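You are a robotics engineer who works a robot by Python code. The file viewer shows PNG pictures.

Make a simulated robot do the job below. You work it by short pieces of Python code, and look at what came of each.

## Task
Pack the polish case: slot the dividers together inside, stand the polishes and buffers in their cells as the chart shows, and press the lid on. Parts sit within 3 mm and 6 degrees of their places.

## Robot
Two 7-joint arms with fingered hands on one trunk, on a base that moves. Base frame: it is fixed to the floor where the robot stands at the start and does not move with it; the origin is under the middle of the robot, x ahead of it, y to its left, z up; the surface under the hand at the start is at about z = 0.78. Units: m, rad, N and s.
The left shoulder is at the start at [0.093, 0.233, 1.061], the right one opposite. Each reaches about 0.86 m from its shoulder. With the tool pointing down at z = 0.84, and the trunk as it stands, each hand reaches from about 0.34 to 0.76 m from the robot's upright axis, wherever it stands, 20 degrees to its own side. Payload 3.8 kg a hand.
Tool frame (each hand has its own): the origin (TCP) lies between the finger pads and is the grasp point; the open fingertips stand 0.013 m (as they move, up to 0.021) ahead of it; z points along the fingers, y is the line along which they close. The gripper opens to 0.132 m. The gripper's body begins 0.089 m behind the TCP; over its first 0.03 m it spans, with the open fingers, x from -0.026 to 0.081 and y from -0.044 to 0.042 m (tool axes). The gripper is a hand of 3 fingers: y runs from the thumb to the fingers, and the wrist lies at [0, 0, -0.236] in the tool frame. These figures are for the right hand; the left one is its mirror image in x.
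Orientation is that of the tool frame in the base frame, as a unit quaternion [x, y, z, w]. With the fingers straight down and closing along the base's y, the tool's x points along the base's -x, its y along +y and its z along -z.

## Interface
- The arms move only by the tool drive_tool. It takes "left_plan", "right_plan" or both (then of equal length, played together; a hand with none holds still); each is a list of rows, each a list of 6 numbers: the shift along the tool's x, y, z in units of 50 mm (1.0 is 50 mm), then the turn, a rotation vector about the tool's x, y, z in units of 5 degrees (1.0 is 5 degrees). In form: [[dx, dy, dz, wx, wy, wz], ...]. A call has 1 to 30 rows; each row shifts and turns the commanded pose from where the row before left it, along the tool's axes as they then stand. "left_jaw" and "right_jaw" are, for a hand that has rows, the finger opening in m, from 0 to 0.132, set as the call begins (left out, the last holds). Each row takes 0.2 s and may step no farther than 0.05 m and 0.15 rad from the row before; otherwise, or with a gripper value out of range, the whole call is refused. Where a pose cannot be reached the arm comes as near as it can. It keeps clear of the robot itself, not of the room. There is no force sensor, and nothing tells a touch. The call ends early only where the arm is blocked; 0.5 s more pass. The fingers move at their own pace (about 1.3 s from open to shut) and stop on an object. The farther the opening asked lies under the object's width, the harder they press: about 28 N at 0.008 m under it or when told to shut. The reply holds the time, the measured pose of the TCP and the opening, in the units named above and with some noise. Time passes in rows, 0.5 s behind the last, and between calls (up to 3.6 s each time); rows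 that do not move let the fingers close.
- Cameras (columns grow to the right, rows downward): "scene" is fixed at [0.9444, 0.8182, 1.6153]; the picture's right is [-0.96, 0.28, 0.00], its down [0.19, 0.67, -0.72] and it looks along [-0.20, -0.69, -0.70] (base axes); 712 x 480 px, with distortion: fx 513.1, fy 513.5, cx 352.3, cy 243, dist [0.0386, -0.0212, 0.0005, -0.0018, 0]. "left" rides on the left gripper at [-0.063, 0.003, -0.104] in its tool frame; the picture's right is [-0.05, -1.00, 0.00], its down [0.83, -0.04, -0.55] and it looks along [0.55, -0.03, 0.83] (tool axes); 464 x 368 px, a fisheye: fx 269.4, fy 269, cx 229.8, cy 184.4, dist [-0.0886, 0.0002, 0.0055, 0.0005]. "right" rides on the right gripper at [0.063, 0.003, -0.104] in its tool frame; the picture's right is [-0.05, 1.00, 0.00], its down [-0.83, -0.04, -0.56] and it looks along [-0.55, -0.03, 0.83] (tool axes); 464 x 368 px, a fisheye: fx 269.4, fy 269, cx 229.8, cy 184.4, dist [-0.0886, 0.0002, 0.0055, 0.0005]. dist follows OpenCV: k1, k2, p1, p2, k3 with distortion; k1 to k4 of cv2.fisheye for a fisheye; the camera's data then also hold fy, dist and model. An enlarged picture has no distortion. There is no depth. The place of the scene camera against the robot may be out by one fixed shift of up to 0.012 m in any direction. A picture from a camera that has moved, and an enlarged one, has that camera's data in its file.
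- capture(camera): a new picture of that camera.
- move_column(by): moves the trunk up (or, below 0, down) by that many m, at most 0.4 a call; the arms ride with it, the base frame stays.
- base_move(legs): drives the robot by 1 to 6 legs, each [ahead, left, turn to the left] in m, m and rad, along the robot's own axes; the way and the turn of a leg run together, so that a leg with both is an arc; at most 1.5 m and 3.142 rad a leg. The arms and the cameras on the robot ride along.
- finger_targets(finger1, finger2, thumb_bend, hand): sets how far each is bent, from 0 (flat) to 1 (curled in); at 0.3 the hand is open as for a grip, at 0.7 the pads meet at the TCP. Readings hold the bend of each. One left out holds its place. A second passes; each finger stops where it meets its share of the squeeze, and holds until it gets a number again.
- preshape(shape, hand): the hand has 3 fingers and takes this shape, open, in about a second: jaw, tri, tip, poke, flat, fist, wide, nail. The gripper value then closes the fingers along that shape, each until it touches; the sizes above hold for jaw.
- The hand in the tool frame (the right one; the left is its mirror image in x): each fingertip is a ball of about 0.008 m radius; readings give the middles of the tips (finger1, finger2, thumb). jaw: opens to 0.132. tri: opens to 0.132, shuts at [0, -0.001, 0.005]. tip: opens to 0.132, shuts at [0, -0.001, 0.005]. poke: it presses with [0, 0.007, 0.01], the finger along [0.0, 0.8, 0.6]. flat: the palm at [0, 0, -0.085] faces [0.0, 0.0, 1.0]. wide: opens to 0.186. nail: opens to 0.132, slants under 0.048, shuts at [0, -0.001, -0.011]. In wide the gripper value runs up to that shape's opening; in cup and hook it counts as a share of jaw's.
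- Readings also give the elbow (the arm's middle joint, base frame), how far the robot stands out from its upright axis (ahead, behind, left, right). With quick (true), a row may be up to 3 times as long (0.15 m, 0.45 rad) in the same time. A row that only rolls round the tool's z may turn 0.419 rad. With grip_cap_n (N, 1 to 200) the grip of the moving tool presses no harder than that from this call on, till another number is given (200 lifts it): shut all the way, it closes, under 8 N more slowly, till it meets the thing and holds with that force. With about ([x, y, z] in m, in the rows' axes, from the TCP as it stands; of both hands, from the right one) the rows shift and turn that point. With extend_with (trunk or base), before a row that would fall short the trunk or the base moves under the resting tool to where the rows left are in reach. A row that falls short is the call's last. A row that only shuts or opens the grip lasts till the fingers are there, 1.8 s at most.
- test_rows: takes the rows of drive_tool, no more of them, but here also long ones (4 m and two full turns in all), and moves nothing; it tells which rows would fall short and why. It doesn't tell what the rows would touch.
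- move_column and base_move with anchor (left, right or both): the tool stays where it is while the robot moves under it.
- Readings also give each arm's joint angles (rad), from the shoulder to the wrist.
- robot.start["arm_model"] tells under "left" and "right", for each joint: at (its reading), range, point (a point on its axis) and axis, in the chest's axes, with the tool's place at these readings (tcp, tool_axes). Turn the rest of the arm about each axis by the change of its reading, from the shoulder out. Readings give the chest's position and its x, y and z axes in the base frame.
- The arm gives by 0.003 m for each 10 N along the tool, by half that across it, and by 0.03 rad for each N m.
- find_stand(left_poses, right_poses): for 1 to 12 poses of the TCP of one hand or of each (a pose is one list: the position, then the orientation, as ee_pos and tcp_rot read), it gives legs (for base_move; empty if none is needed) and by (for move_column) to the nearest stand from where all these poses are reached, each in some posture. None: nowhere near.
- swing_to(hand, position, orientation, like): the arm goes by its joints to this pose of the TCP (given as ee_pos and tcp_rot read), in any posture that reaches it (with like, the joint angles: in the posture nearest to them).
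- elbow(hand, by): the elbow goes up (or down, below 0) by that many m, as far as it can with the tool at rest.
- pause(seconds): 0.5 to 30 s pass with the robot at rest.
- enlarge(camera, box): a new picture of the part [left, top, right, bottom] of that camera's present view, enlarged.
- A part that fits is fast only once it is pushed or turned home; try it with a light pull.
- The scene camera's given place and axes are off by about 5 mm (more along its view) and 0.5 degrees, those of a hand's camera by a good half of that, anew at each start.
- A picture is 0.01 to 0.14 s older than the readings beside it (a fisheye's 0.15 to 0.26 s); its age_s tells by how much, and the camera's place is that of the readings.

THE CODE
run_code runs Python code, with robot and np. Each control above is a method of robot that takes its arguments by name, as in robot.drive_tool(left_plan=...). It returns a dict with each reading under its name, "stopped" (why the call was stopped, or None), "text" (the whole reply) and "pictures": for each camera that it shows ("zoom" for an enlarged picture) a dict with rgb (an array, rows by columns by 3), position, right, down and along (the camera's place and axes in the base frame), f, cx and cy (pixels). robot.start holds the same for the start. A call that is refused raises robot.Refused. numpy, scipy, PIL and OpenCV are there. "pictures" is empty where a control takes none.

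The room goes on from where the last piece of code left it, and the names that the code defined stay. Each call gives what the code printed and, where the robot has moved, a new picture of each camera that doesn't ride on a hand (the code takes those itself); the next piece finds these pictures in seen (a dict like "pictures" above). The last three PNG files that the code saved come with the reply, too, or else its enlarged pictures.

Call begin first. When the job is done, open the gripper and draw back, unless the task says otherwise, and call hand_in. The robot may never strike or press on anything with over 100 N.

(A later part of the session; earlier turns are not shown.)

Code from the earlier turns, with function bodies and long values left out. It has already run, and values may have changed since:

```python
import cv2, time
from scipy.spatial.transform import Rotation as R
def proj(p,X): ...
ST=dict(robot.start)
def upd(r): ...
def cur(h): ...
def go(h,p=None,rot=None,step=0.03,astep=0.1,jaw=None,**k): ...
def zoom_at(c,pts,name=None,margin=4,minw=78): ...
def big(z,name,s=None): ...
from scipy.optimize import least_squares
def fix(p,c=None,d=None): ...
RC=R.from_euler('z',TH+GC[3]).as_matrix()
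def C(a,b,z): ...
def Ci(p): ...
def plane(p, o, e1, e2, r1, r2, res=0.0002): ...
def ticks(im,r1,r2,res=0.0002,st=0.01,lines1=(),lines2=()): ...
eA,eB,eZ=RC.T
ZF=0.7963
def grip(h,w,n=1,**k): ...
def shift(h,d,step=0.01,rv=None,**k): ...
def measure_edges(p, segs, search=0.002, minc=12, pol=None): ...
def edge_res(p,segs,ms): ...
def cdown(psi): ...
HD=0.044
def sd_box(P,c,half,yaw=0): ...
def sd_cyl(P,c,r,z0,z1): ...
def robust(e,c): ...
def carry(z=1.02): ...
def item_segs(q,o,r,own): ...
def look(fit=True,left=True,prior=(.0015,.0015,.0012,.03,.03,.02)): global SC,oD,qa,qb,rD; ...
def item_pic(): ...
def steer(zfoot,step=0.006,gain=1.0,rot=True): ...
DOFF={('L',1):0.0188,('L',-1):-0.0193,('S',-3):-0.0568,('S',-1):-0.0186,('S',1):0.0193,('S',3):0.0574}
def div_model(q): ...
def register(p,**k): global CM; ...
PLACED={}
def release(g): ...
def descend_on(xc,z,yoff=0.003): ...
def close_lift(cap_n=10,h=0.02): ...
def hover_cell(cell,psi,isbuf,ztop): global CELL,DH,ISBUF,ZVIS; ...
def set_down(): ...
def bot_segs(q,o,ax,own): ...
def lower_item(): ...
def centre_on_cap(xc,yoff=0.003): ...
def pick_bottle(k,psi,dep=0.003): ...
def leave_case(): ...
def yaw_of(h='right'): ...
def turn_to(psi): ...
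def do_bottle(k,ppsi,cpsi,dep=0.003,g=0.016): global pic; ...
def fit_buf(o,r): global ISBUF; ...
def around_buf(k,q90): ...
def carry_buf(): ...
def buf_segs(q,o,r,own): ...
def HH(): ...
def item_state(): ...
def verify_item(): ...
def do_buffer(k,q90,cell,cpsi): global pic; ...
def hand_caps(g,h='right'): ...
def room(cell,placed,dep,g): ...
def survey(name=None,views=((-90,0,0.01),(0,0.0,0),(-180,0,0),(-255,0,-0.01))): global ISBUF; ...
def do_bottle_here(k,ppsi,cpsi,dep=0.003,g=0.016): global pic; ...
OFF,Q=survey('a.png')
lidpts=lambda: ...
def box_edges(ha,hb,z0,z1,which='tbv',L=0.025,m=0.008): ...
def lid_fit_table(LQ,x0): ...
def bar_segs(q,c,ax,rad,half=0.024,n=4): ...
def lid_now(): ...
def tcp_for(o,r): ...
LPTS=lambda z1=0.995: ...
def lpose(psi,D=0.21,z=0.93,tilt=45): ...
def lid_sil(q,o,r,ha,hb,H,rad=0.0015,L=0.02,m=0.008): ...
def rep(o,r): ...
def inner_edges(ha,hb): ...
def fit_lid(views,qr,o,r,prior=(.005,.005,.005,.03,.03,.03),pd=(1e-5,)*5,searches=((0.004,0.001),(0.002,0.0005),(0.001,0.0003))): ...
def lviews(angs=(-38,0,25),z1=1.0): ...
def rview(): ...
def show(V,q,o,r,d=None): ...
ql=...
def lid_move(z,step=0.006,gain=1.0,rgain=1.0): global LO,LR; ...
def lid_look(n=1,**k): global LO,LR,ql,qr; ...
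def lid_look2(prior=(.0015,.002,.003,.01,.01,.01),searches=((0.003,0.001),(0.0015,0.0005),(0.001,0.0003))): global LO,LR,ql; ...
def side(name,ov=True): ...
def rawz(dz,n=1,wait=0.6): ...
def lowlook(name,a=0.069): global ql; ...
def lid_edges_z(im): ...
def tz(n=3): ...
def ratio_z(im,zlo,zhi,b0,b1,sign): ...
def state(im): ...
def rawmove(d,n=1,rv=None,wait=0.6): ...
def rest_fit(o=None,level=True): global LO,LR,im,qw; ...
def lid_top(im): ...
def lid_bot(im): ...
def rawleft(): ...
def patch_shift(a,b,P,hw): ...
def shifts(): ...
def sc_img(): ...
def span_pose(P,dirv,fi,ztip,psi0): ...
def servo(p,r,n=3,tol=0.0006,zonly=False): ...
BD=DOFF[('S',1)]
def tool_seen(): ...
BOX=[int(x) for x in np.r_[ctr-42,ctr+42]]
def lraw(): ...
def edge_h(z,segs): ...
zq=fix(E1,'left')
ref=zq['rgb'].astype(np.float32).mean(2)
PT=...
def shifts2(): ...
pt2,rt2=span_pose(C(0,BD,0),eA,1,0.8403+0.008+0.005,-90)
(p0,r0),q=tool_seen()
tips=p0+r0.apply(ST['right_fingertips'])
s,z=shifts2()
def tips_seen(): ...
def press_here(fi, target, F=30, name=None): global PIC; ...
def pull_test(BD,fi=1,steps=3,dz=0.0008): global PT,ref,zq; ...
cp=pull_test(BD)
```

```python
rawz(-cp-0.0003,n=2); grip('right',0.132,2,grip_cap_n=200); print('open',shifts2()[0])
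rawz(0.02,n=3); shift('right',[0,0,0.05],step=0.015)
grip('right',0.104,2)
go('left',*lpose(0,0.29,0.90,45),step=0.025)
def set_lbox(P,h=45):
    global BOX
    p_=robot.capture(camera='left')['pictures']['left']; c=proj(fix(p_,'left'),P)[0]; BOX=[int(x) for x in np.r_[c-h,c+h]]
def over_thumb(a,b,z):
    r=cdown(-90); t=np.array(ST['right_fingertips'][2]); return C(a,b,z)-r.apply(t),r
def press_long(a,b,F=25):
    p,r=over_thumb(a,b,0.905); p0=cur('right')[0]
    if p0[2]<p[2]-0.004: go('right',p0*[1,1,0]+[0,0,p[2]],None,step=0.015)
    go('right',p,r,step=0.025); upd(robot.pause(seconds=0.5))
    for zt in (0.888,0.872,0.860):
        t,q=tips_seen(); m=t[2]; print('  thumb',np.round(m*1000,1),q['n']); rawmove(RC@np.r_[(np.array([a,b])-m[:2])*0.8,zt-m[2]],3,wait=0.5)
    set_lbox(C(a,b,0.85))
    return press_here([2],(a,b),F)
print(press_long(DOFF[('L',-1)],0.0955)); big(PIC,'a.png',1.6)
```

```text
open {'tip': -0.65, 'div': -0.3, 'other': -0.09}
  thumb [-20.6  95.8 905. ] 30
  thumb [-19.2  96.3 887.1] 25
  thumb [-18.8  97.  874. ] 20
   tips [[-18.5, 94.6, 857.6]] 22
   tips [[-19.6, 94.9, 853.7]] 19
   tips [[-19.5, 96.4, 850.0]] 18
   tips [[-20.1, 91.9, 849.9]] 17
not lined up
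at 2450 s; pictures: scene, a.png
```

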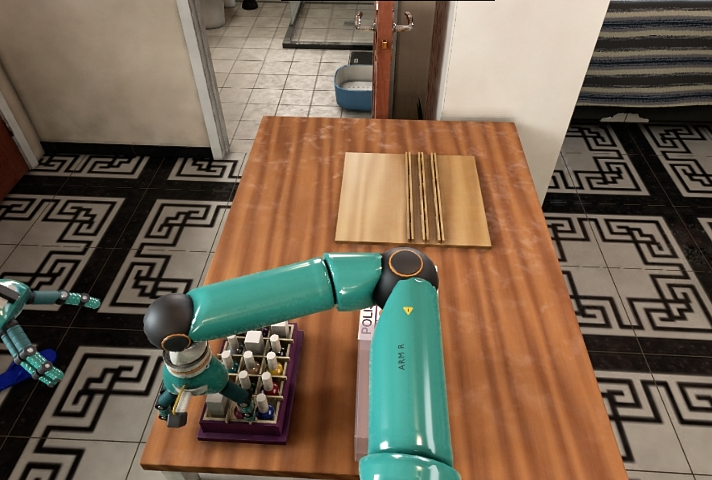

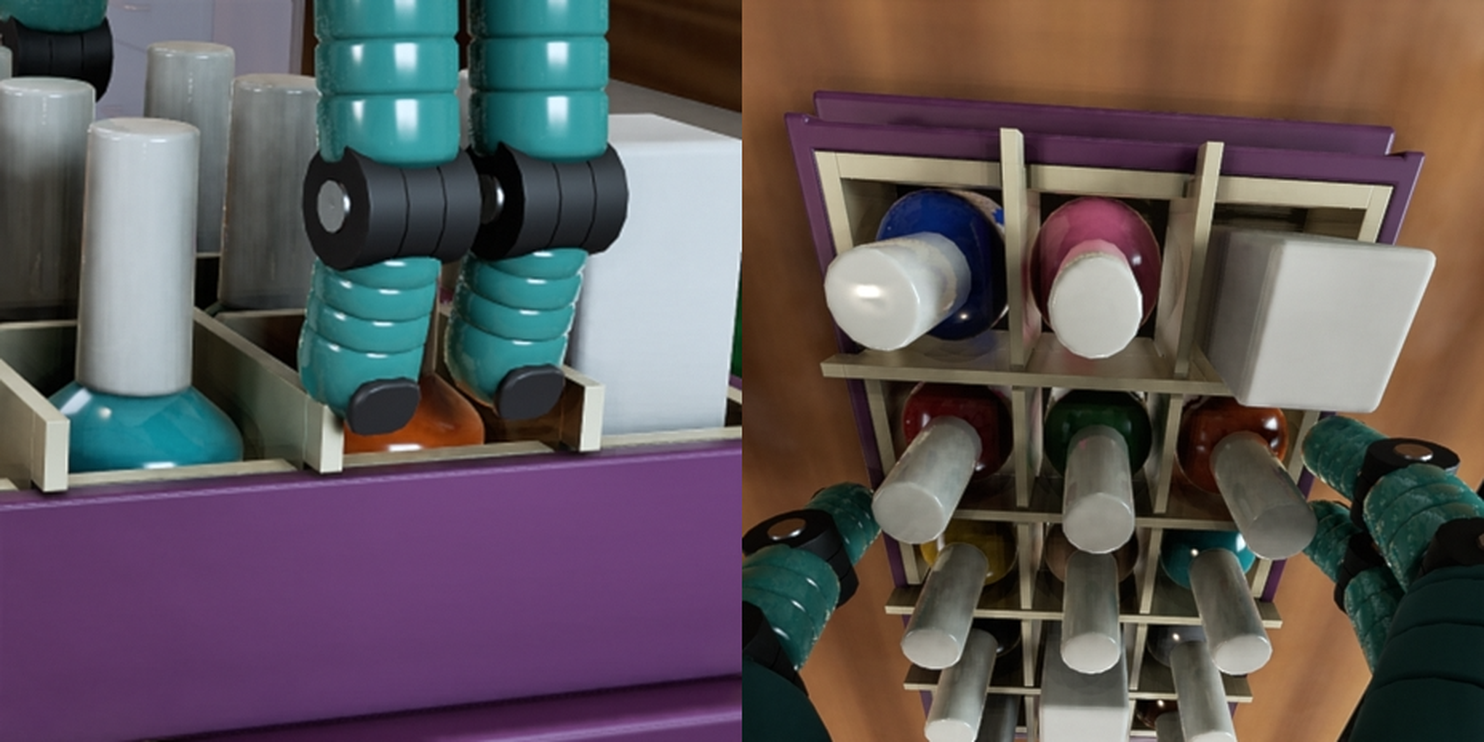

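```python
for i in range(3):
    upd(robot.pause(seconds=0.5)); t,q=tips_seen(); p,r=cur('right'); print(np.round(t[2]*1000,1),q['n'],'by readings',np.round(Ci(p+r.apply(ST['right_fingertips'][2]))*1000,1))
zs_=zoom_at('scene',[C(-0.019+a,0.095+b,zz) for a in(-.03,.03) for b in(-.02,.02) for zz in(0.83,0.88)],minw=100)
big(np.hstack([lraw()['rgb'][::-1,::-1],q['rgb']]),'a.png',1.6); big(zs_,'b.png',1.4)
```

```text
[-17.   95.8 848.7] 15 by readings [-17.7  95.7 848.7]
[-17.1  95.8 848.7] 15 by readings [-17.7  95.7 848.7]
[-17.   95.7 848.7] 16 by readings [-17.7  95.6 848.7]
at 2452 s; pictures: scene, a.png, b.png
```

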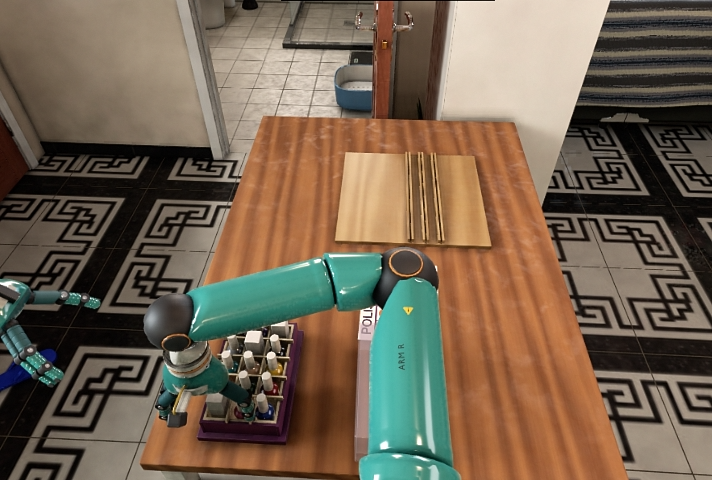

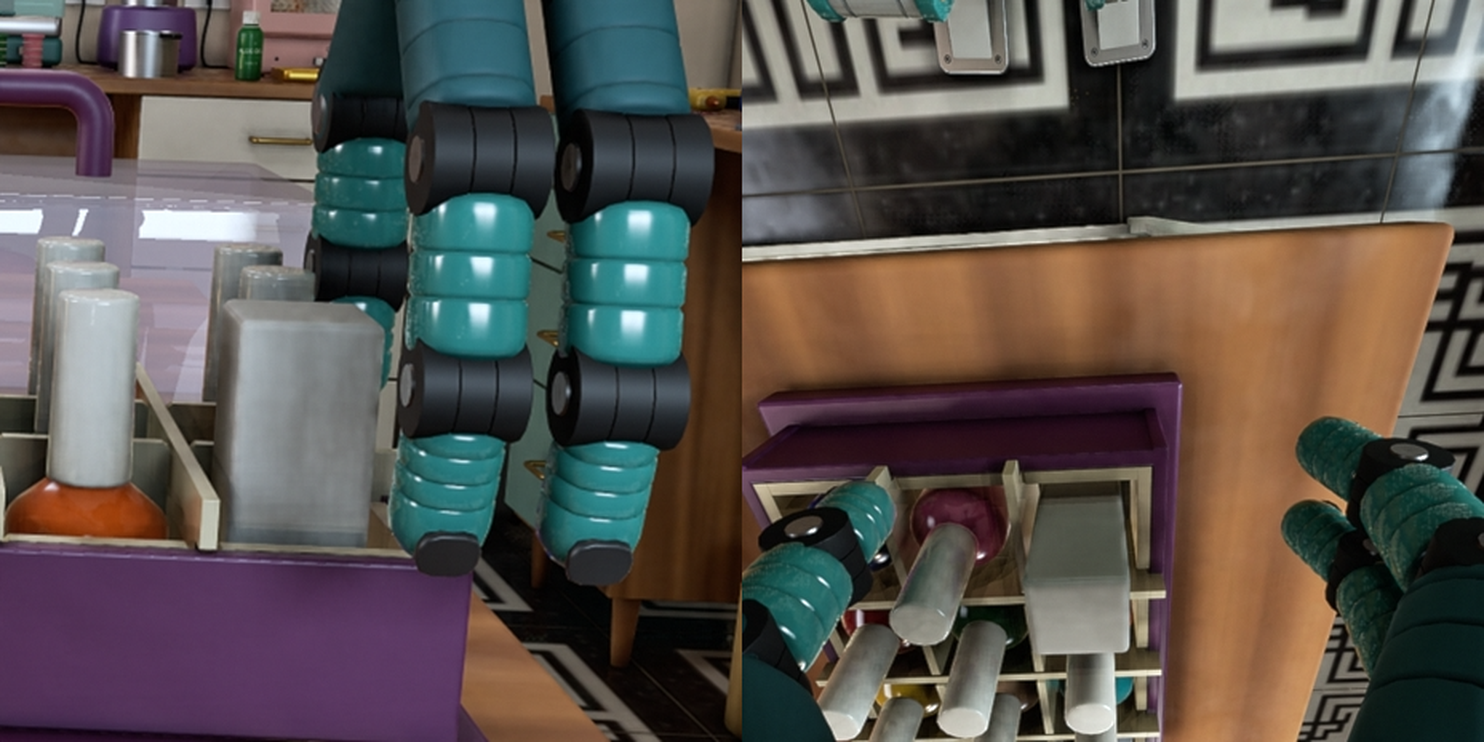

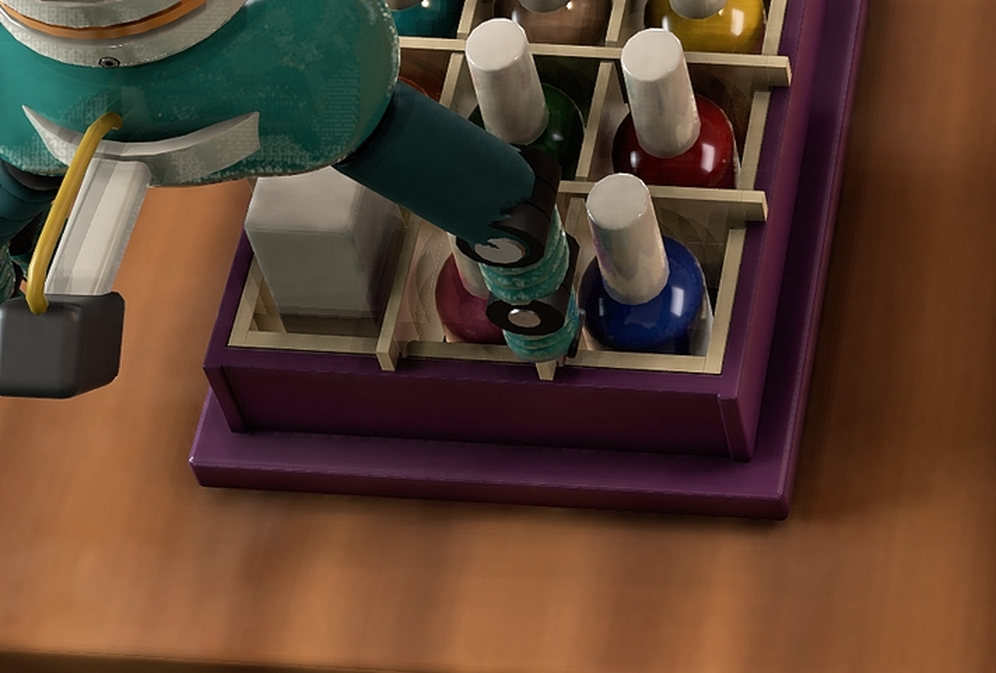

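```python
def press_here(ids,target,F=25,tol=(0.0012,0.0022),name=None):
    global PIC
    ok=False
    for k in range(6):
        t,q=tips_seen(); m=t[ids].mean(0); e=np.array(target)-m[:2]; h=m[2]-0.8478
        print('   tips',np.round(t[ids]*1000,1).tolist(),q['n'])
        if (np.abs(e)<tol).all() and h<0.005: ok=True; break
        rawmove(RC@np.r_[e*0.6,-(h-0.0025)*0.8],2,wait=0.5)
    if not ok: return 'not lined up'
    tot=h+F*0.0003; n=int(np.ceil(tot/0.004)); c=0
    for k in range(n):
        res=rawmove([0,0,-tot/n],2,wait=0.5); c+=tot/n
        t,q=tips_seen(); m2=t[ids].mean(0); print('   cmd %.1f tips moved'%(c*1000),np.round((m2-m)*1000,1),'z',np.round(t[ids,2]*1000,1),q['n'])
        if res.get('stopped') or np.abs(m2[:2]-m[:2]).max()>0.005 or t[ids,2].min()<0.844: print('   stop'); break
    upd(robot.pause(seconds=0.5))
    zs_=zoom_at('scene',[C(target[0]+a,target[1]+b,zz) for a in(-.03,.03) for b in(-.02,.02) for zz in(0.83,0.88)],minw=100)['rgb']
    PIC=np.hstack([cv2.resize(zs_,(int(464*zs_.shape[1]/zs_.shape[0]),464)),q['rgb']])
    rawmove([0,0,c+0.003],4,wait=0.5); return 'pressed'
print(press_here([2],(DOFF[('L',-1)],0.0950),28)); big(PIC,'a.png',1.3)
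```

```text
tips [[-17.0, 95.7, 848.7]] 15
   tips [[-19.6, 96.7, 850.6]] 18
   cmd 3.7 tips moved [-0.4  0.2 -3. ] z [847.6] 18
   cmd 7.5 tips moved [-1.6  1.  -4.1] z [846.5] 15
   cmd 11.2 tips moved [-2.9  0.6 -6.1] z [844.5] 16
pressed
at 2459 s; pictures: scene, a.png
```

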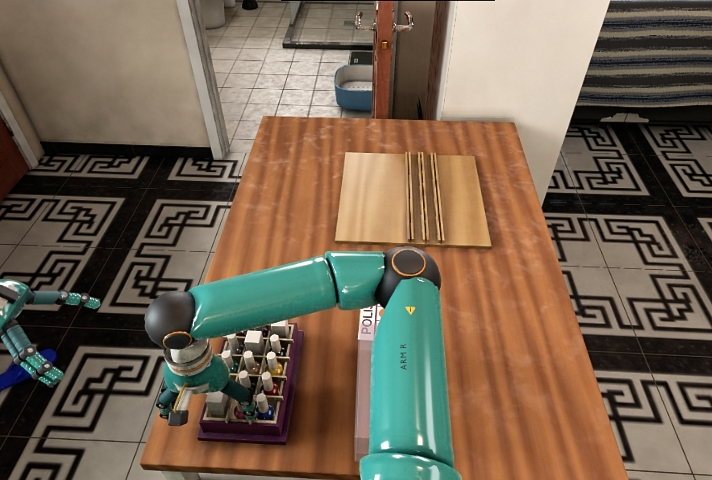

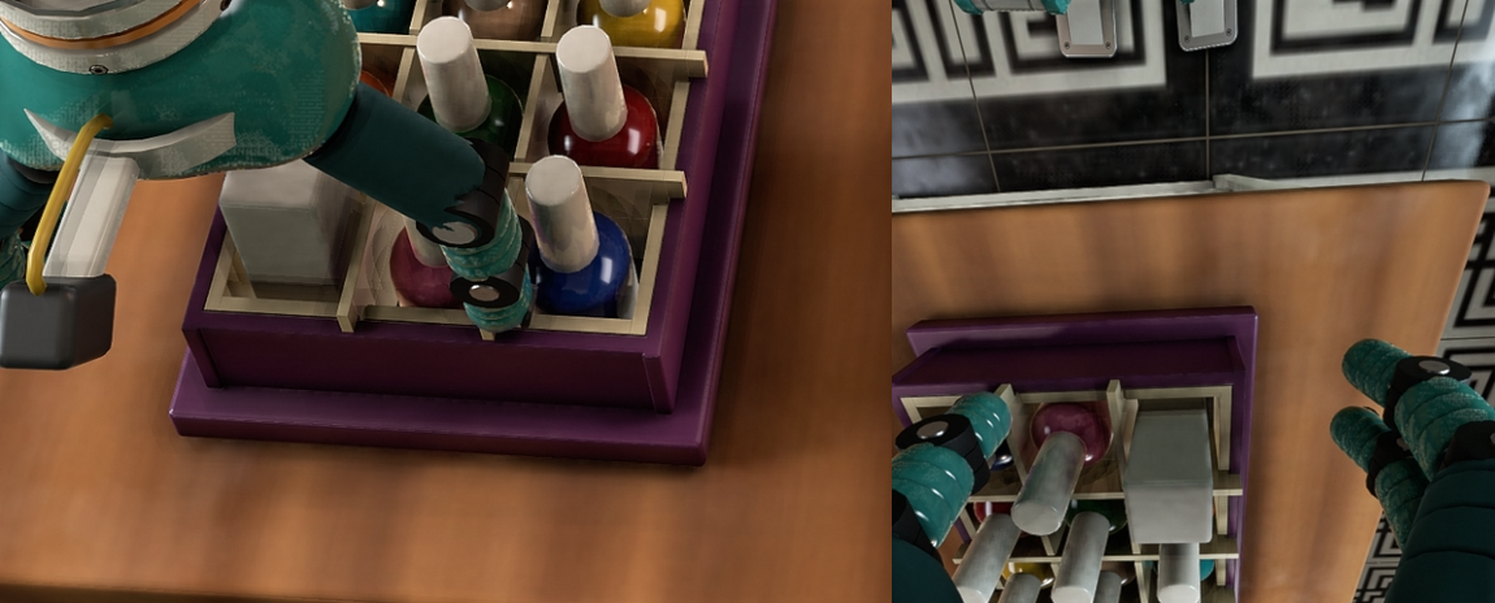

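```python
def press_one(i,a,b,psi,g,F=25,start=False):
    global PIC
    if not start:
        p0=cur('right')[0]; go('right',p0*[1,1,0]+[0,0,0.912],None,step=0.012)
        grip('right',g,2); r=cdown(psi); p=C(a,b,0.905)-r.apply(np.array(ST['right_fingertips'][i]))
        go('right',p,r,step=0.025); upd(robot.pause(seconds=0.5))
        for zt in (0.886,0.872,0.860):
            t,q=tips_seen(); m=t[i]; rawmove(RC@np.r_[(np.array([a,b])-m[:2])*0.7,zt-m[2]],3,wait=0.5)
    ok=False
    for k in range(7):
        t,q=tips_seen(); m=t[i]; e=np.array([a,b])-m[:2]; h=m[2]-0.8478
        if (np.abs(e)<(0.0011,0.0018)).all() and h<0.005: ok=True; break
        rawmove(RC@np.r_[e*0.6,-(h-0.003)*0.8],2,wait=0.5)
    print('  hover',np.round(m*1000,1),q['n'])
    if not ok: return 'not lined up'
    (pc,rc),q=tool_seen(); r_0=rc; hist=[]; d=np.array([0,0,-h-0.0015]); rv=np.zeros(3)
    for k in range(7):
        res=rawmove(d,2,rv=rv,wait=0.5); hist.append((d,rv)); pc=pc+d
        (p1,r1),q=tool_seen(); tip=p1+r1.apply(ST['right_fingertips'][i]); m2=Ci(tip); f=(p1[2]-pc[2])/0.0003; dr=(r_0*r1.inv()).as_rotvec()
        print('   F~%.0f tip'%f,np.round(m2*1000,1),'tilt',np.round(np.degrees(dr),1),q['n'])
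        if f>=F or res.get('stopped') or abs(m2[0]-a)>0.0035 or abs(m2[1]-b)>0.005 or m2[2]<0.8435: break
        rv=np.clip(dr*0.8,-0.015,0.015)*[1,1,0]
        d=RC@np.r_[(np.array([a,b])-m2[:2])*0.6,-0.0018]+np.cross(rv,p1-tip)*[1,1,0]
    zs_=zoom_at('scene',[C(a+x,b+y,zz) for x in(-.03,.03) for y in(-.02,.02) for zz in(0.83,0.88)],minw=100)['rgb']
    PIC=np.hstack([cv2.resize(zs_,(int(464*zs_.shape[1]/zs_.shape[0]),464)),q['rgb']])
    rows=[]; r=cur('right')[1]
    for d,rv in hist[::-1]: rows+=[[float(x) for x in np.r_[r.inv().apply(-d)/0.05,r.inv().apply(-rv)/np.radians(5)]]]
    rows+=[[0,0,-0.06,0,0,0]]; upd(robot.drive_tool(right_plan=rows)); return 'pressed %.0f'%f
print(press_one(2,DOFF[('L',-1)],0.095,-90,0.104,24,start=True)); big(PIC,'a.png',1.3)
```

```text
hover [-19.   95.2 852.6] 18
   F~1 tip [-17.9  95.1 846.8] tilt [-0.  -0.4  0. ] 18
   F~4 tip [-20.1  94.4 845.6] tilt [ 0.2 -0.3  0. ] 17
   F~14 tip [-18.5  95.5 847.4] tilt [-0.4 -0.4  0.1] 19
   F~20 tip [-18.9  96.9 847.1] tilt [-0.3 -0.3  0.2] 18
   F~27 tip [-20.3  95.3 847.5] tilt [ 0.  -0.4  0.1] 16
pressed 27
at 2469 s; pictures: scene, a.png
```

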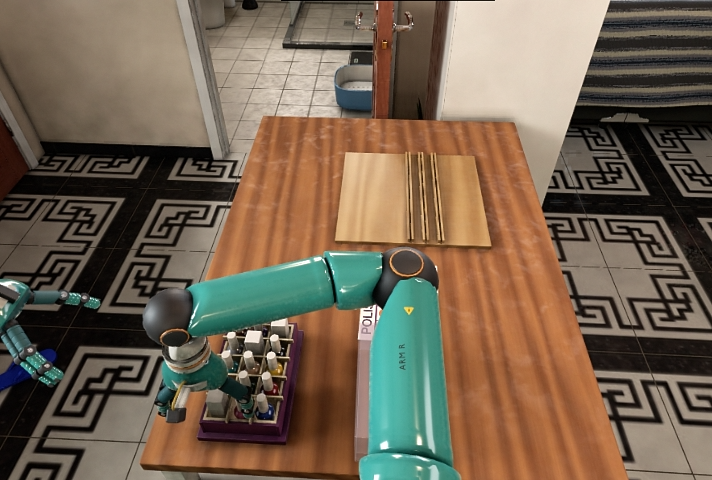

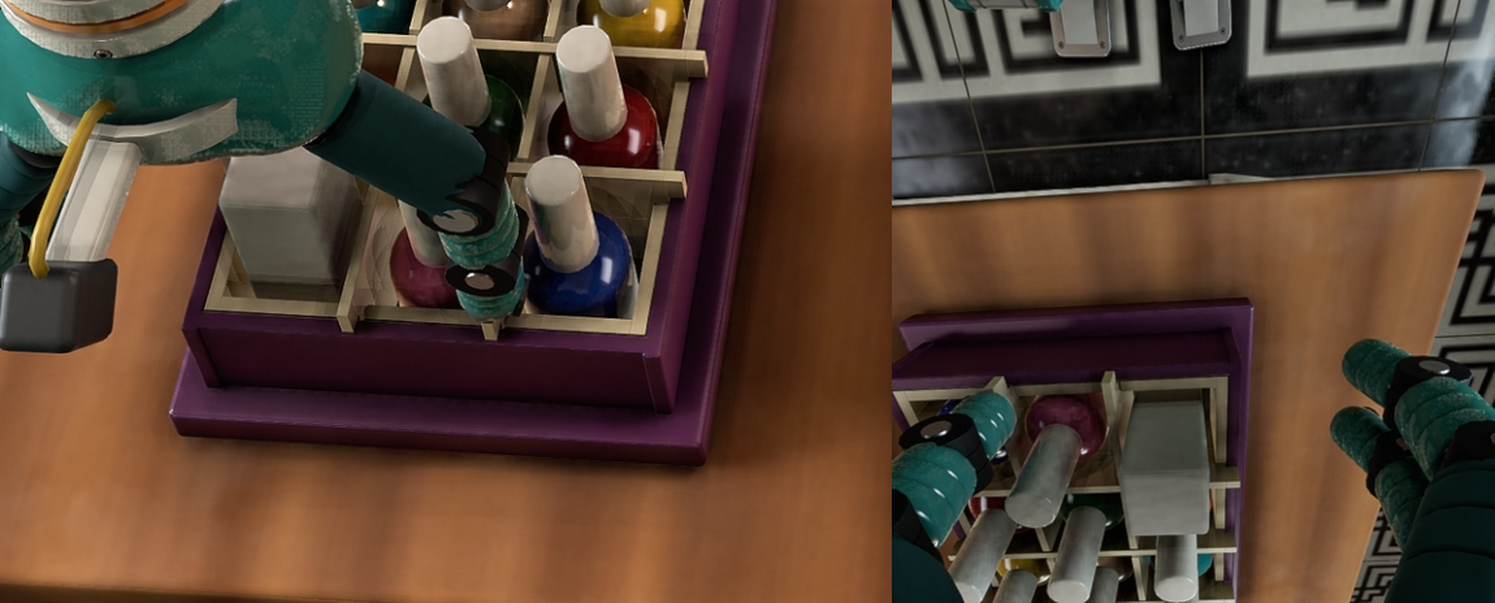

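```python
def case_clear(i,a,b,psi,g):
    P,Rr=hand_caps(g); tip=np.array([[0.012,g/2+0.008,0.005],[-0.012,g/2+0.008,0.005],[0,-g/2-0.009,0.004]])[i]
    r=R.from_euler('z',psi,degrees=True)*R.from_quat([0,1,0,0]); P=r.apply(P-tip)+[a,b,0.847]; out={}
    for k,cell in PLACED.items():
        c=np.array(cell)*0.038+OFF[k][:2]/1000
        out[k]=((sd_box(P,(c[0],c[1],0.835),(0.0122,0.0122,0.0345),0) if k.startswith('B') else np.minimum(sd_cyl(P,c,0.0072,0.8,0.872),sd_cyl(P,c,0.015,0.8,0.836)))-Rr).min()
    return sorted([(round(float(v)*1000,1),k) for k,v in out.items()])[:3]
for i,a,b in((2,0.0188,0.0965),(2,0.0188,-0.095),(0,-0.0193,-0.0965)):
    for psi in(-90,-105,-120,-75,-60):
        print((i,a,b),psi,[case_clear(i,a,b,psi,g)[0] for g in(0.104,0.08,0.06)])
```

```text
(2, 0.0188, 0.0965) -90 [(-1.1, 'B3'), (-0.2, 'B3'), (2.3, 'B3')]
(2, 0.0188, 0.0965) -105 [(-4.9, 'B3'), (-0.8, 'B3'), (2.3, 'B3')]
(2, 0.0188, 0.0965) -120 [(-8.4, 'B3'), (-1.3, 'B3'), (2.2, 'B3')]
(2, 0.0188, 0.0965) -75 [(1.7, 'B3'), (0.4, 'B3'), (2.0, 'pink')]
(2, 0.0188, 0.0965) -60 [(2.5, 'B3'), (1.1, 'B3'), (0.5, 'pink')]
(2, 0.0188, -0.095) -90 [(1.3, 'brown'), (4.3, 'purple'), (2.3, 'purple')]
(2, 0.0188, -0.095) -105 [(3.6, 'purple'), (3.6, 'purple'), (-0.2, 'purple')]
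(2, 0.0188, -0.095) -120 [(3.1, 'purple'), (3.1, 'purple'), (-2.0, 'purple')]
(2, 0.0188, -0.095) -75 [(-2.2, 'brown'), (5.2, 'purple'), (5.1, 'purple')]
(2, 0.0188, -0.095) -60 [(-4.8, 'brown'), (6.1, 'purple'), (6.1, 'purple')]
(0, -0.0193, -0.0965) -90 [(-0.9, 'B2'), (2.4, 'B2'), (2.4, 'B2')]
(0, -0.0193, -0.0965) -105 [(-3.5, 'B2'), (2.3, 'B2'), (2.3, 'B2')]
(0, -0.0193, -0.0965) -120 [(-5.8, 'B2'), (2.3, 'B2'), (2.3, 'B2')]
(0, -0.0193, -0.0965) -75 [(1.3, 'B2'), (2.5, 'B2'), (1.3, 'purple')]
(0, -0.0193, -0.0965) -60 [(2.6, 'B2'), (2.4, 'B2'), (-1.0, 'purple')]
at 2469 s; pictures: none, as the robot has not moved
```

```python
print(case_clear(2,0.0188,0.098,-90,0.066),case_clear(2,0.0188,-0.096,-85,0.066),case_clear(0,-0.0193,-0.098,-90,0.066))
print(press_one(2,DOFF[('L',1)],0.098,-90,0.066,23)); big(PIC,'a.png',1.3)
```

```text
[(3.6, 'B3'), (7.0, 'pink'), (31.8, 'blue')] [(4.9, 'purple'), (7.3, 'brown'), (27.0, 'B2')] [(3.6, 'B2'), (7.1, 'purple'), (33.1, 'brown')]
  hover [ 19.6  98.1 848.8] 14
   F~1 tip [ 18.6  96.8 847.1] tilt [-0.1 -0.2 -0.1] 10
   F~9 tip [ 19.   96.4 847.7] tilt [ 0.1  0.  -0.1] 12
   F~12 tip [ 19.4  98.3 846.9] tilt [ 0.1 -0.1 -0.1] 11
   F~15 tip [ 18.7  98.8 846.2] tilt [-0.  -0.4 -0.2] 13
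   F~18 tip [ 19.2  99.4 845.1] tilt [-0.3 -0.2 -0.1] 12
   F~29 tip [ 19.3  97.8 846.2] tilt [-0.2 -0.5 -0.2] 13
pressed 29
at 2490 s; pictures: scene, a.png
```

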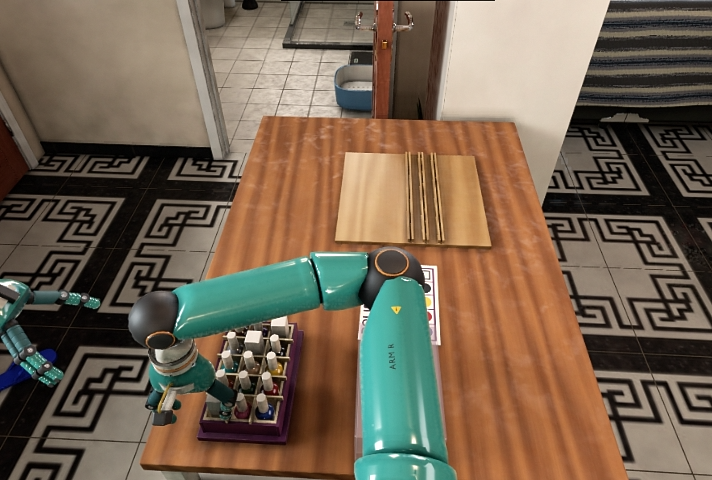

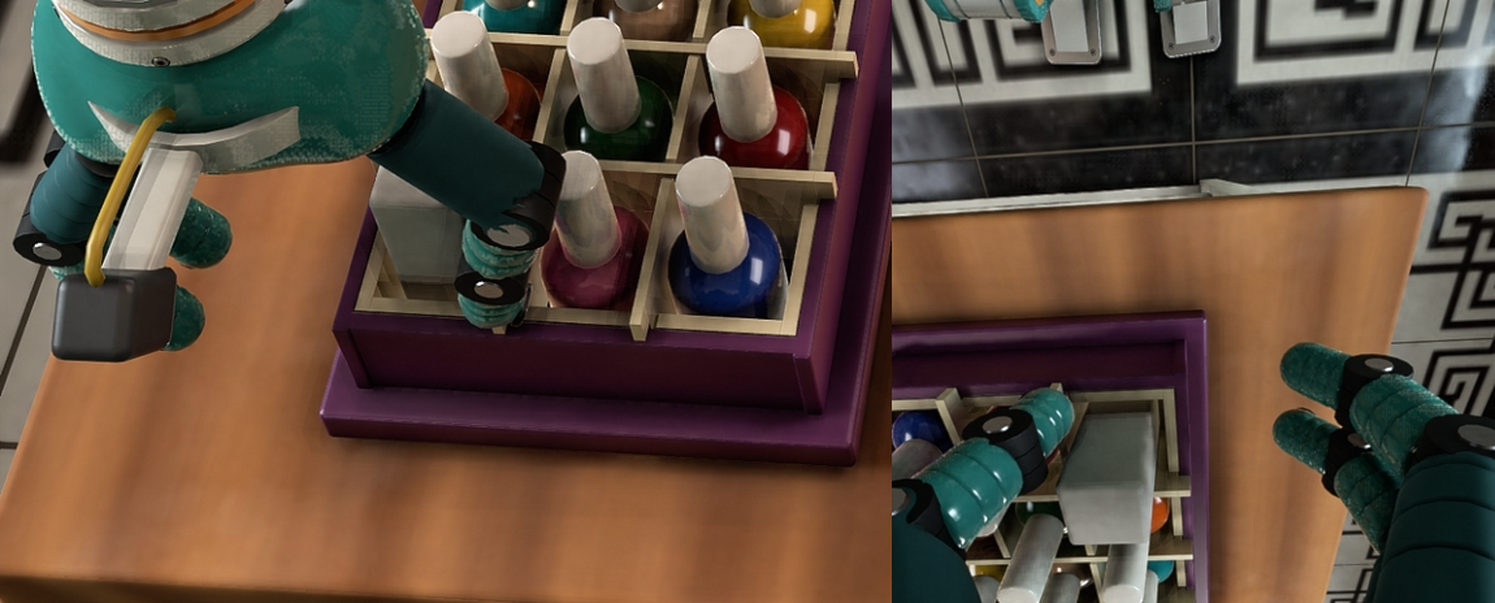

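```python
r_=press_one(2,DOFF[('L',1)],-0.096,-85,0.066,23); print(r_); big(PIC,'a.png',1.3)
if r_.startswith('pressed'):
    print(press_one(0,DOFF[('L',-1)],-0.098,-90,0.066,23)); big(PIC,'b.png',1.3)
```

```text
hover [ 19.1 -96.2 852. ] 12
   F~5 tip [ 18.9 -95.7 848.5] tilt [ 0.1 -0.7 -0. ] 12
   F~15 tip [ 19.4 -96.8 850.1] tilt [ 0.3 -0.4  0. ] 14
   F~18 tip [ 19.3 -95.2 848.9] tilt [ 0.  -0.1  0. ] 13
   F~19 tip [ 17.3 -97.8 847.4] tilt [-0.2 -0.4 -0. ] 12
   F~27 tip [ 16.8 -96.  847.4] tilt [ 0.  -0.7  0. ] 13
pressed 27
reg None 9 11 0 d [ 1.39  0.07 -0.77 -0.38  0.42  1.26] med 5.1e-05
reg None 9 11 0 d [ 0.18 -0.74 -0.11 -0.14 -0.15  0.5 ] med 7e-05
  hover [-20.2 -98.5 850.5] 9
reg None 9 11 0 d [ 0.18 -0.73 -0.11 -0.14 -0.15  0.49] med 7e-05
reg None 9 11 0 d [ 1.34  0.7  -0.01 -0.96  0.73  0.79] med 4.4e-05
   F~9 tip [-19.2 -98.6 849.2] tilt [ 0.4  0.4 -0.1] 9
   F~17 tip [-20.4 -97.6 849.7] tilt [ 0.2  0.1 -0.1] 10
reg None 8 11 0 d [ 0.75  0.01 -0.11 -0.62  0.31  0.84] med 4.7e-05
   F~23 tip [-17.8 -99.5 849.9] tilt [-0.   0.5 -0.1] 8
reg None 8 11 0 d [ 0.63  0.52  0.47 -1.01  0.41  0.5 ] med 8.5e-05
   F~27 tip [ -18.7 -100.6  849.8] tilt [0.1 0.3 0. ] 8
pressed 27
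at 2526 s; pictures: scene, a.png, b.png
```

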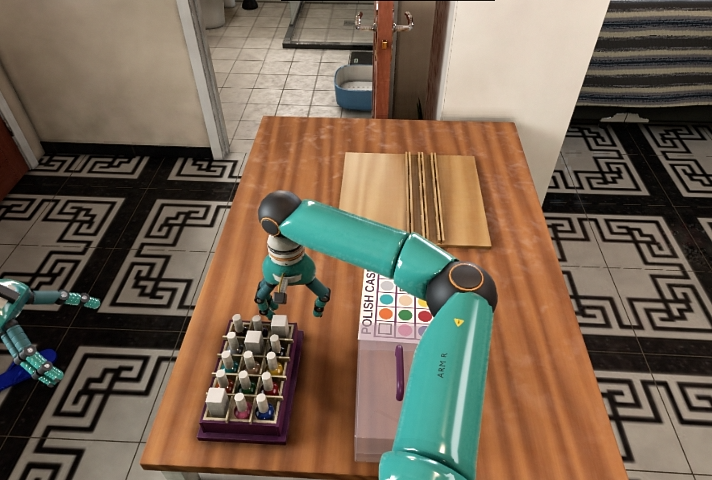

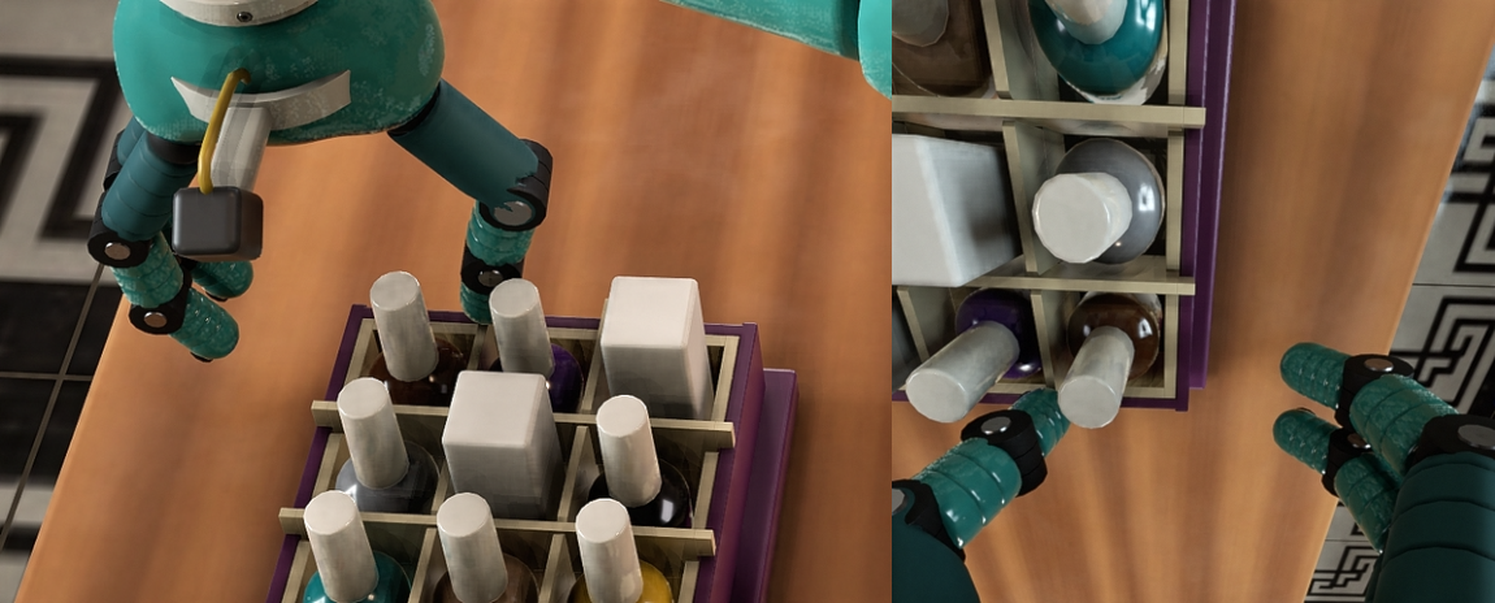

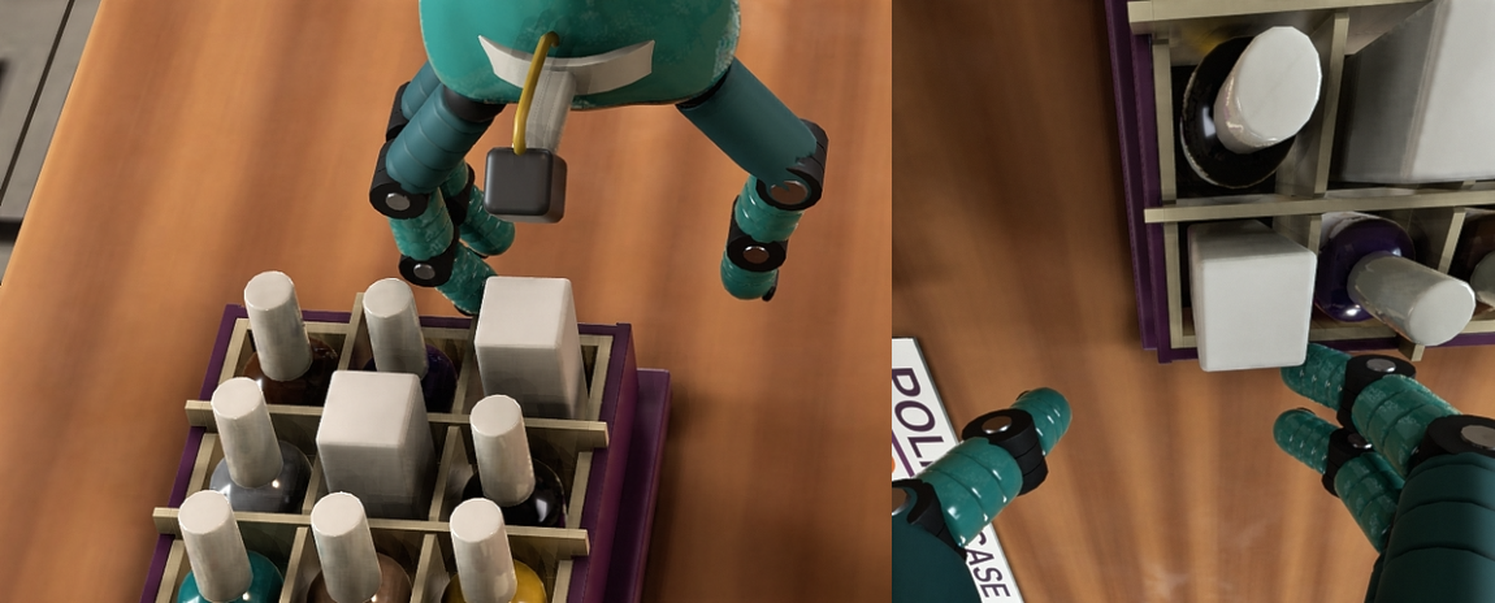

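```python
def press_short(BD,fi,F=32):
    global PIC
    p0=cur('right')[0]; go('right',p0*[1,1,0]+[0,0,0.912],None,step=0.012)
    grip('right',0.107,2); pt,rt=span_pose(C(0,BD,0),eA,fi,0.905,-90); ids=[fi,2]
    go('right',pt,rt,step=0.025); upd(robot.pause(seconds=0.5))
    (p0,r0),q=tool_seen(); a=(rt*r0.inv()).as_rotvec()
    if np.abs(a).max()>0.006: rawmove(np.zeros(3),1,rv=a*0.8)
    for zt in (0.886,0.872,0.860):
        t,q=tips_seen(); m=t[ids].mean(0); rawmove(RC@np.r_[(np.array([0,BD])-m[:2])*0.7,zt-m[2]],3,wait=0.5)
    ok=False
    for k in range(7):
        t,q=tips_seen(); m=t[ids].mean(0); e=np.array([0,BD])-m[:2]; h=m[2]-0.8478
        if (np.abs(e)<(0.0015,0.001)).all() and h<0.005: ok=True; break
        rawmove(RC@np.r_[e*0.6,-(h-0.003)*0.8],2,wait=0.5)
    print('  hover',np.round(t[ids]*1000,1).tolist(),q['n'])
    if not ok: return 'not lined up'
    (pc,rc),q=tool_seen(); hist=[]; d=np.array([0,0,-h-0.0015])
    for k in range(7):
        res=rawmove(d,2,wait=0.5); hist.append(d); pc=pc+d
        (p1,r1),q=tool_seen(); t=np.array([Ci(x) for x in p1+r1.apply(ST['right_fingertips'])])[ids]; m2=t.mean(0); f=(p1[2]-pc[2])/0.0003
        print('   F~%.0f tips'%f,np.round(t*1000,1).tolist(),q['n'])
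        if f>=F or res.get('stopped') or abs(m2[1]-BD)>0.0035 or t[:,2].min()<0.8435: break
        d=RC@np.r_[(np.array([0,BD])-m2[:2])*[0.2,0.5],-0.0025]
    PIC=np.hstack([lraw()['rgb'][::-1,::-1],q['rgb']])
    r=cur('right')[1]; rows=[[float(x) for x in np.r_[r.inv().apply(-d)/0.05,0,0,0]] for d in hist[::-1]]+[[0,0,-0.06,0,0,0]]
    upd(robot.drive_tool(right_plan=rows)); return 'pressed %.0f'%f
p0=cur('right')[0]; go('right',p0*[1,1,0]+[0,0,0.912],None,step=0.012); go('right',C(0,0,0.915),cdown(-90))
go('left',*lpose(-20,0.22,0.89,45),step=0.02); upd(robot.pause(seconds=0.5))
set_lbox(C(0.0575,BD,0.8475),42)
print(press_short(BD,1)); big(PIC,'b.png',1.5)
```

```text
hover [[63.1, 19.0, 850.6], [-61.8, 18.4, 850.6]] 26
   F~-3 tips [[63.5, 18.4, 846.0], [-63.0, 17.7, 846.7]] 23
   F~11 tips [[64.0, 19.9, 847.9], [-62.5, 18.9, 848.1]] 23
   F~16 tips [[63.4, 20.4, 846.7], [-63.1, 19.6, 847.1]] 26
   F~22 tips [[63.9, 19.2, 846.3], [-62.6, 18.4, 846.5]] 23
   F~30 tips [[64.1, 18.9, 846.3], [-62.4, 18.0, 846.3]] 24
   F~39 tips [[63.1, 19.2, 846.6], [-63.4, 18.6, 846.2]] 23
pressed 39
at 2551 s; pictures: scene, b.png
```

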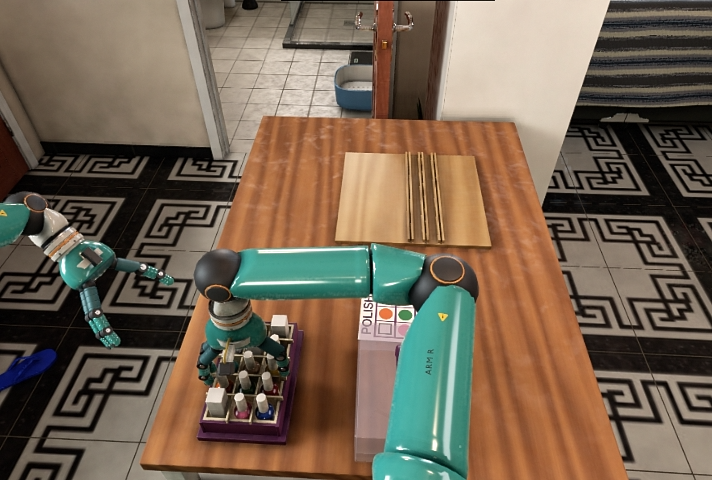

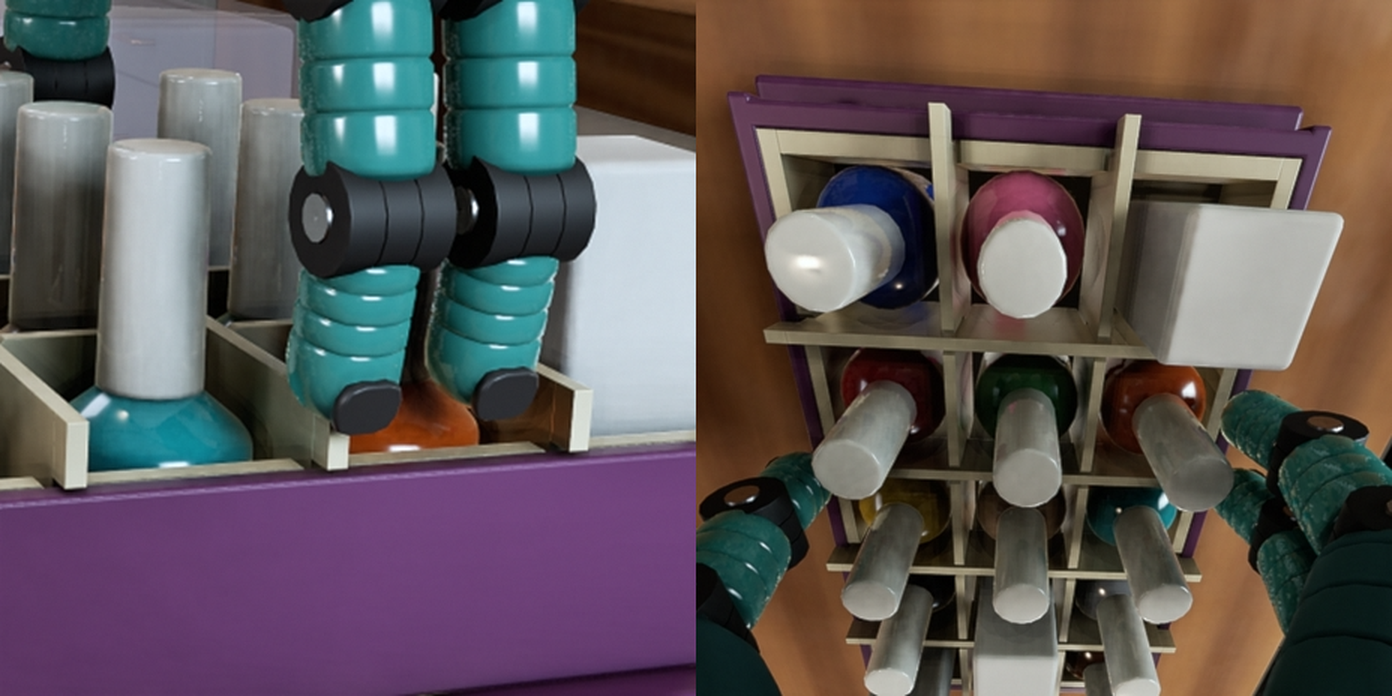

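```python
upd(robot.pause(seconds=0.5)); Eb=lraw()
cp=pull_test(BD,steps=4); print(cp)
```

```text
tips [[71.6, 43.6, 838.8], [74.3, 19.3, 840.2], [-75.6, 18.3, 840.4]]
0.1237
0.8 {'tip': -0.28, 'div': -0.15, 'other': -0.03} 0.1228
1.6 {'tip': 0.71, 'div': 0.74, 'other': 0.01} 0.1223
2.4 {'tip': 1.67, 'div': 1.85, 'other': 0.0} 0.1233
0.0024000000000000002
at 2565 s; pictures: scene, a.png
```

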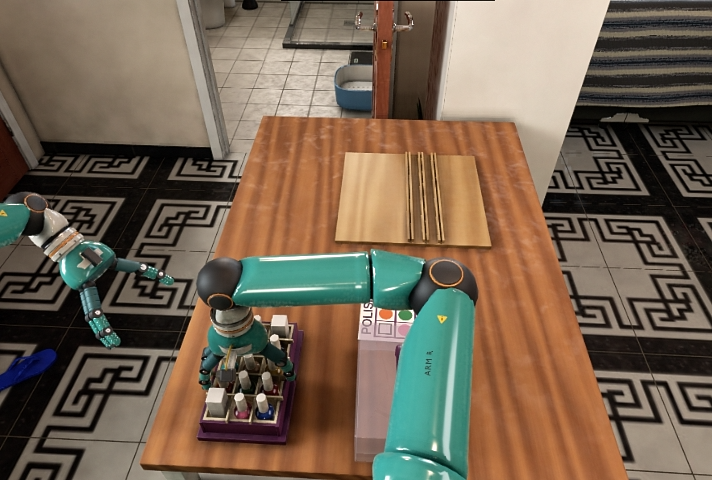

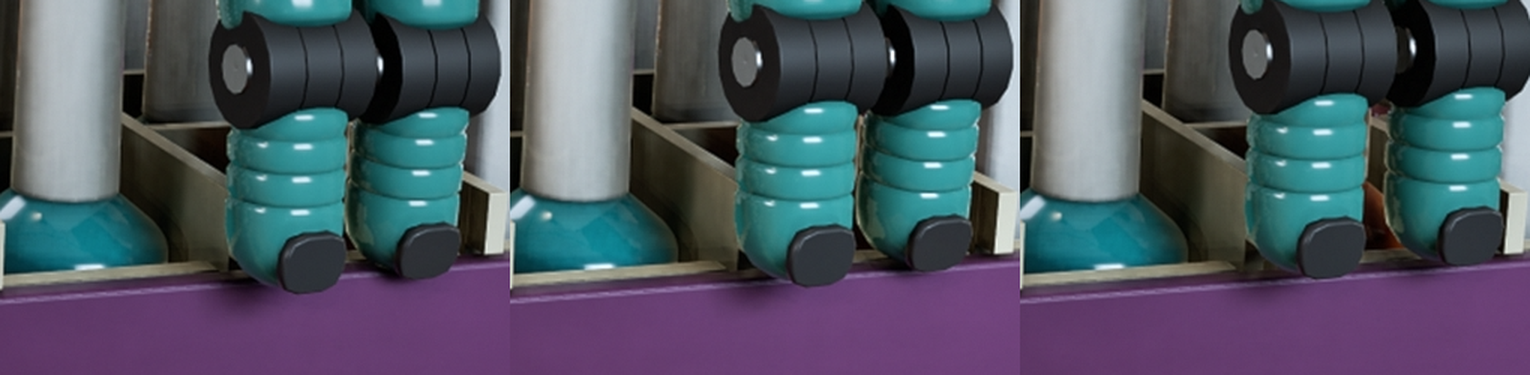

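```python
rawz(-cp+0.0002,n=2); grip('right',0.132,2,grip_cap_n=200); print('open',shifts2()[0])
rawz(0.02,n=3); shift('right',[0,0,0.06],step=0.015)
go('left',*lpose(0,0.24,0.90,45),step=0.025); go('left',*lpose(0,0.21,0.845,48),step=0.02); upd(robot.pause(seconds=0.7))
im=lowlook(None,a=0.064); big(ticks(plane(ql,C(0.064,0,0),eB,eZ,(-.125,.125),(0.81,0.885),0.0002),(-.125,.125),(0.81,0.885),0.0002,lines1=(-.057,-.019,.019,.057),lines2=(0.8403,)),'b.png')
go('left',*lpose(0,0.24,0.92,40),step=0.025)
OFF0=OFF; OFF,Q=survey('a.png')
def div_report(Q):
    for key,off in DOFF.items():
        def segs(q,x):
            c=Ci(q['position']); S=[];pol=[]; zt=ZF+HD-0.0001
            if key[0]=='L':
                s_=-np.sign(c[0]-off)
                for j in range(-2,3):
                    f=lambda b:C(off+x[0]+x[2]*b+s_*0.0015,b,zt+x[1]+x[3]*b); a,b=f(j*0.038-0.012),f(j*0.038+0.012); S.append((a,b)); pol.append((a+b)/2-s_*eA*0.001)
            else:
                s_=-np.sign(c[1]-off)
                for i in range(-1,2):
                    f=lambda a:C(a,off+x[0]+x[2]*a+s_*0.0015,zt+x[1]+x[3]*a); a,b=f(i*0.038-0.012),f(i*0.038+0.012); S.append((a,b)); pol.append((a+b)/2-s_*eB*0.001)
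            return np.array(S),pol
        x=np.zeros(4); MS=[measure_edges(q,segs(q,x)[0],0.0015,10,segs(q,x)[1]) for q in Q]
        s=least_squares(lambda x:np.r_[np.concatenate([robust(edge_res(q,segs(q,x)[0],m),0.0002) for q,m in zip(Q,MS)]),x/[.005,.005,.05,.05]],x,x_scale=0.001); x=s.x
        nom=key[1]*0.019
        print(key,'side %.1f mm, height %.1f mm, yaw %.2f, pitch %.2f deg'%((off+x[0]-nom)*1000,x[1]*1000,np.degrees(x[2]),np.degrees(x[3])),int((np.abs(s.fun[:-4])<1.2).sum()),len(s.fun)-4)
div_report(Q)
```

```text
open {'tip': -1.15, 'div': -1.02, 'other': 0.02}
purple [ 1.8 -0.5 75.8] r 1.8 41 59
red [ 0.8  0.1 75.6] r 0.8 42 67
green [ 1.  -0.4 75.7] r 1.0 41 67
beige [ 1.2 -0.5 75.8] r 1.3 40 67
orange [ 0.5 -0.3 75.6] r 0.6 40 66
B2 [-0.8  0.1 72.9] r 0.8 yaw 1.5 [(10, 10), (10, 10), (9, 10), (9, 10)]
B1 [ 0.5 -0.6 72.9] r 0.8 yaw -0.2 [(13, 14), (10, 10), (10, 10), (8, 10)]
black [ 0.3  1.6 75.7] r 1.6 43 67
yellow [-0.1 -1.  75.8] r 1.0 47 65
blue [ 1.6  1.2 75.5] r 2.0 42 67
B3 [-0.5 -0.7 72.6] r 0.8 yaw -0.2 [(10, 10), (10, 10), (10, 10), (10, 10)]
pink [-1.8  1.5 75.6] r 2.3 40 59
brown [-0.  -1.1 75.8] r 1.1 42 57
grey [ 0.4 -0.  75.8] r 0.4 37 65
teal [ 0.6  0.9 75.7] r 1.1 43 63
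('L', 1) side 0.1 mm, height 0.4 mm, yaw -0.13, pitch -0.10 deg 18 19
('L', -1) side 0.1 mm, height 0.1 mm, yaw 0.01, pitch 0.04 deg 17 19
('S', -3) side 0.2 mm, height 0.2 mm, yaw -0.23, pitch 0.04 deg 10 11
('S', -1) side 0.2 mm, height 0.2 mm, yaw 0.01, pitch 0.12 deg 12 12
('S', 1) side 0.2 mm, height 0.3 mm, yaw -0.00, pitch 0.16 deg 12 12
('S', 3) side -0.2 mm, height 0.3 mm, yaw 0.01, pitch 0.13 deg 12 12
at 2593 s; pictures: scene, b.png, a.png
```

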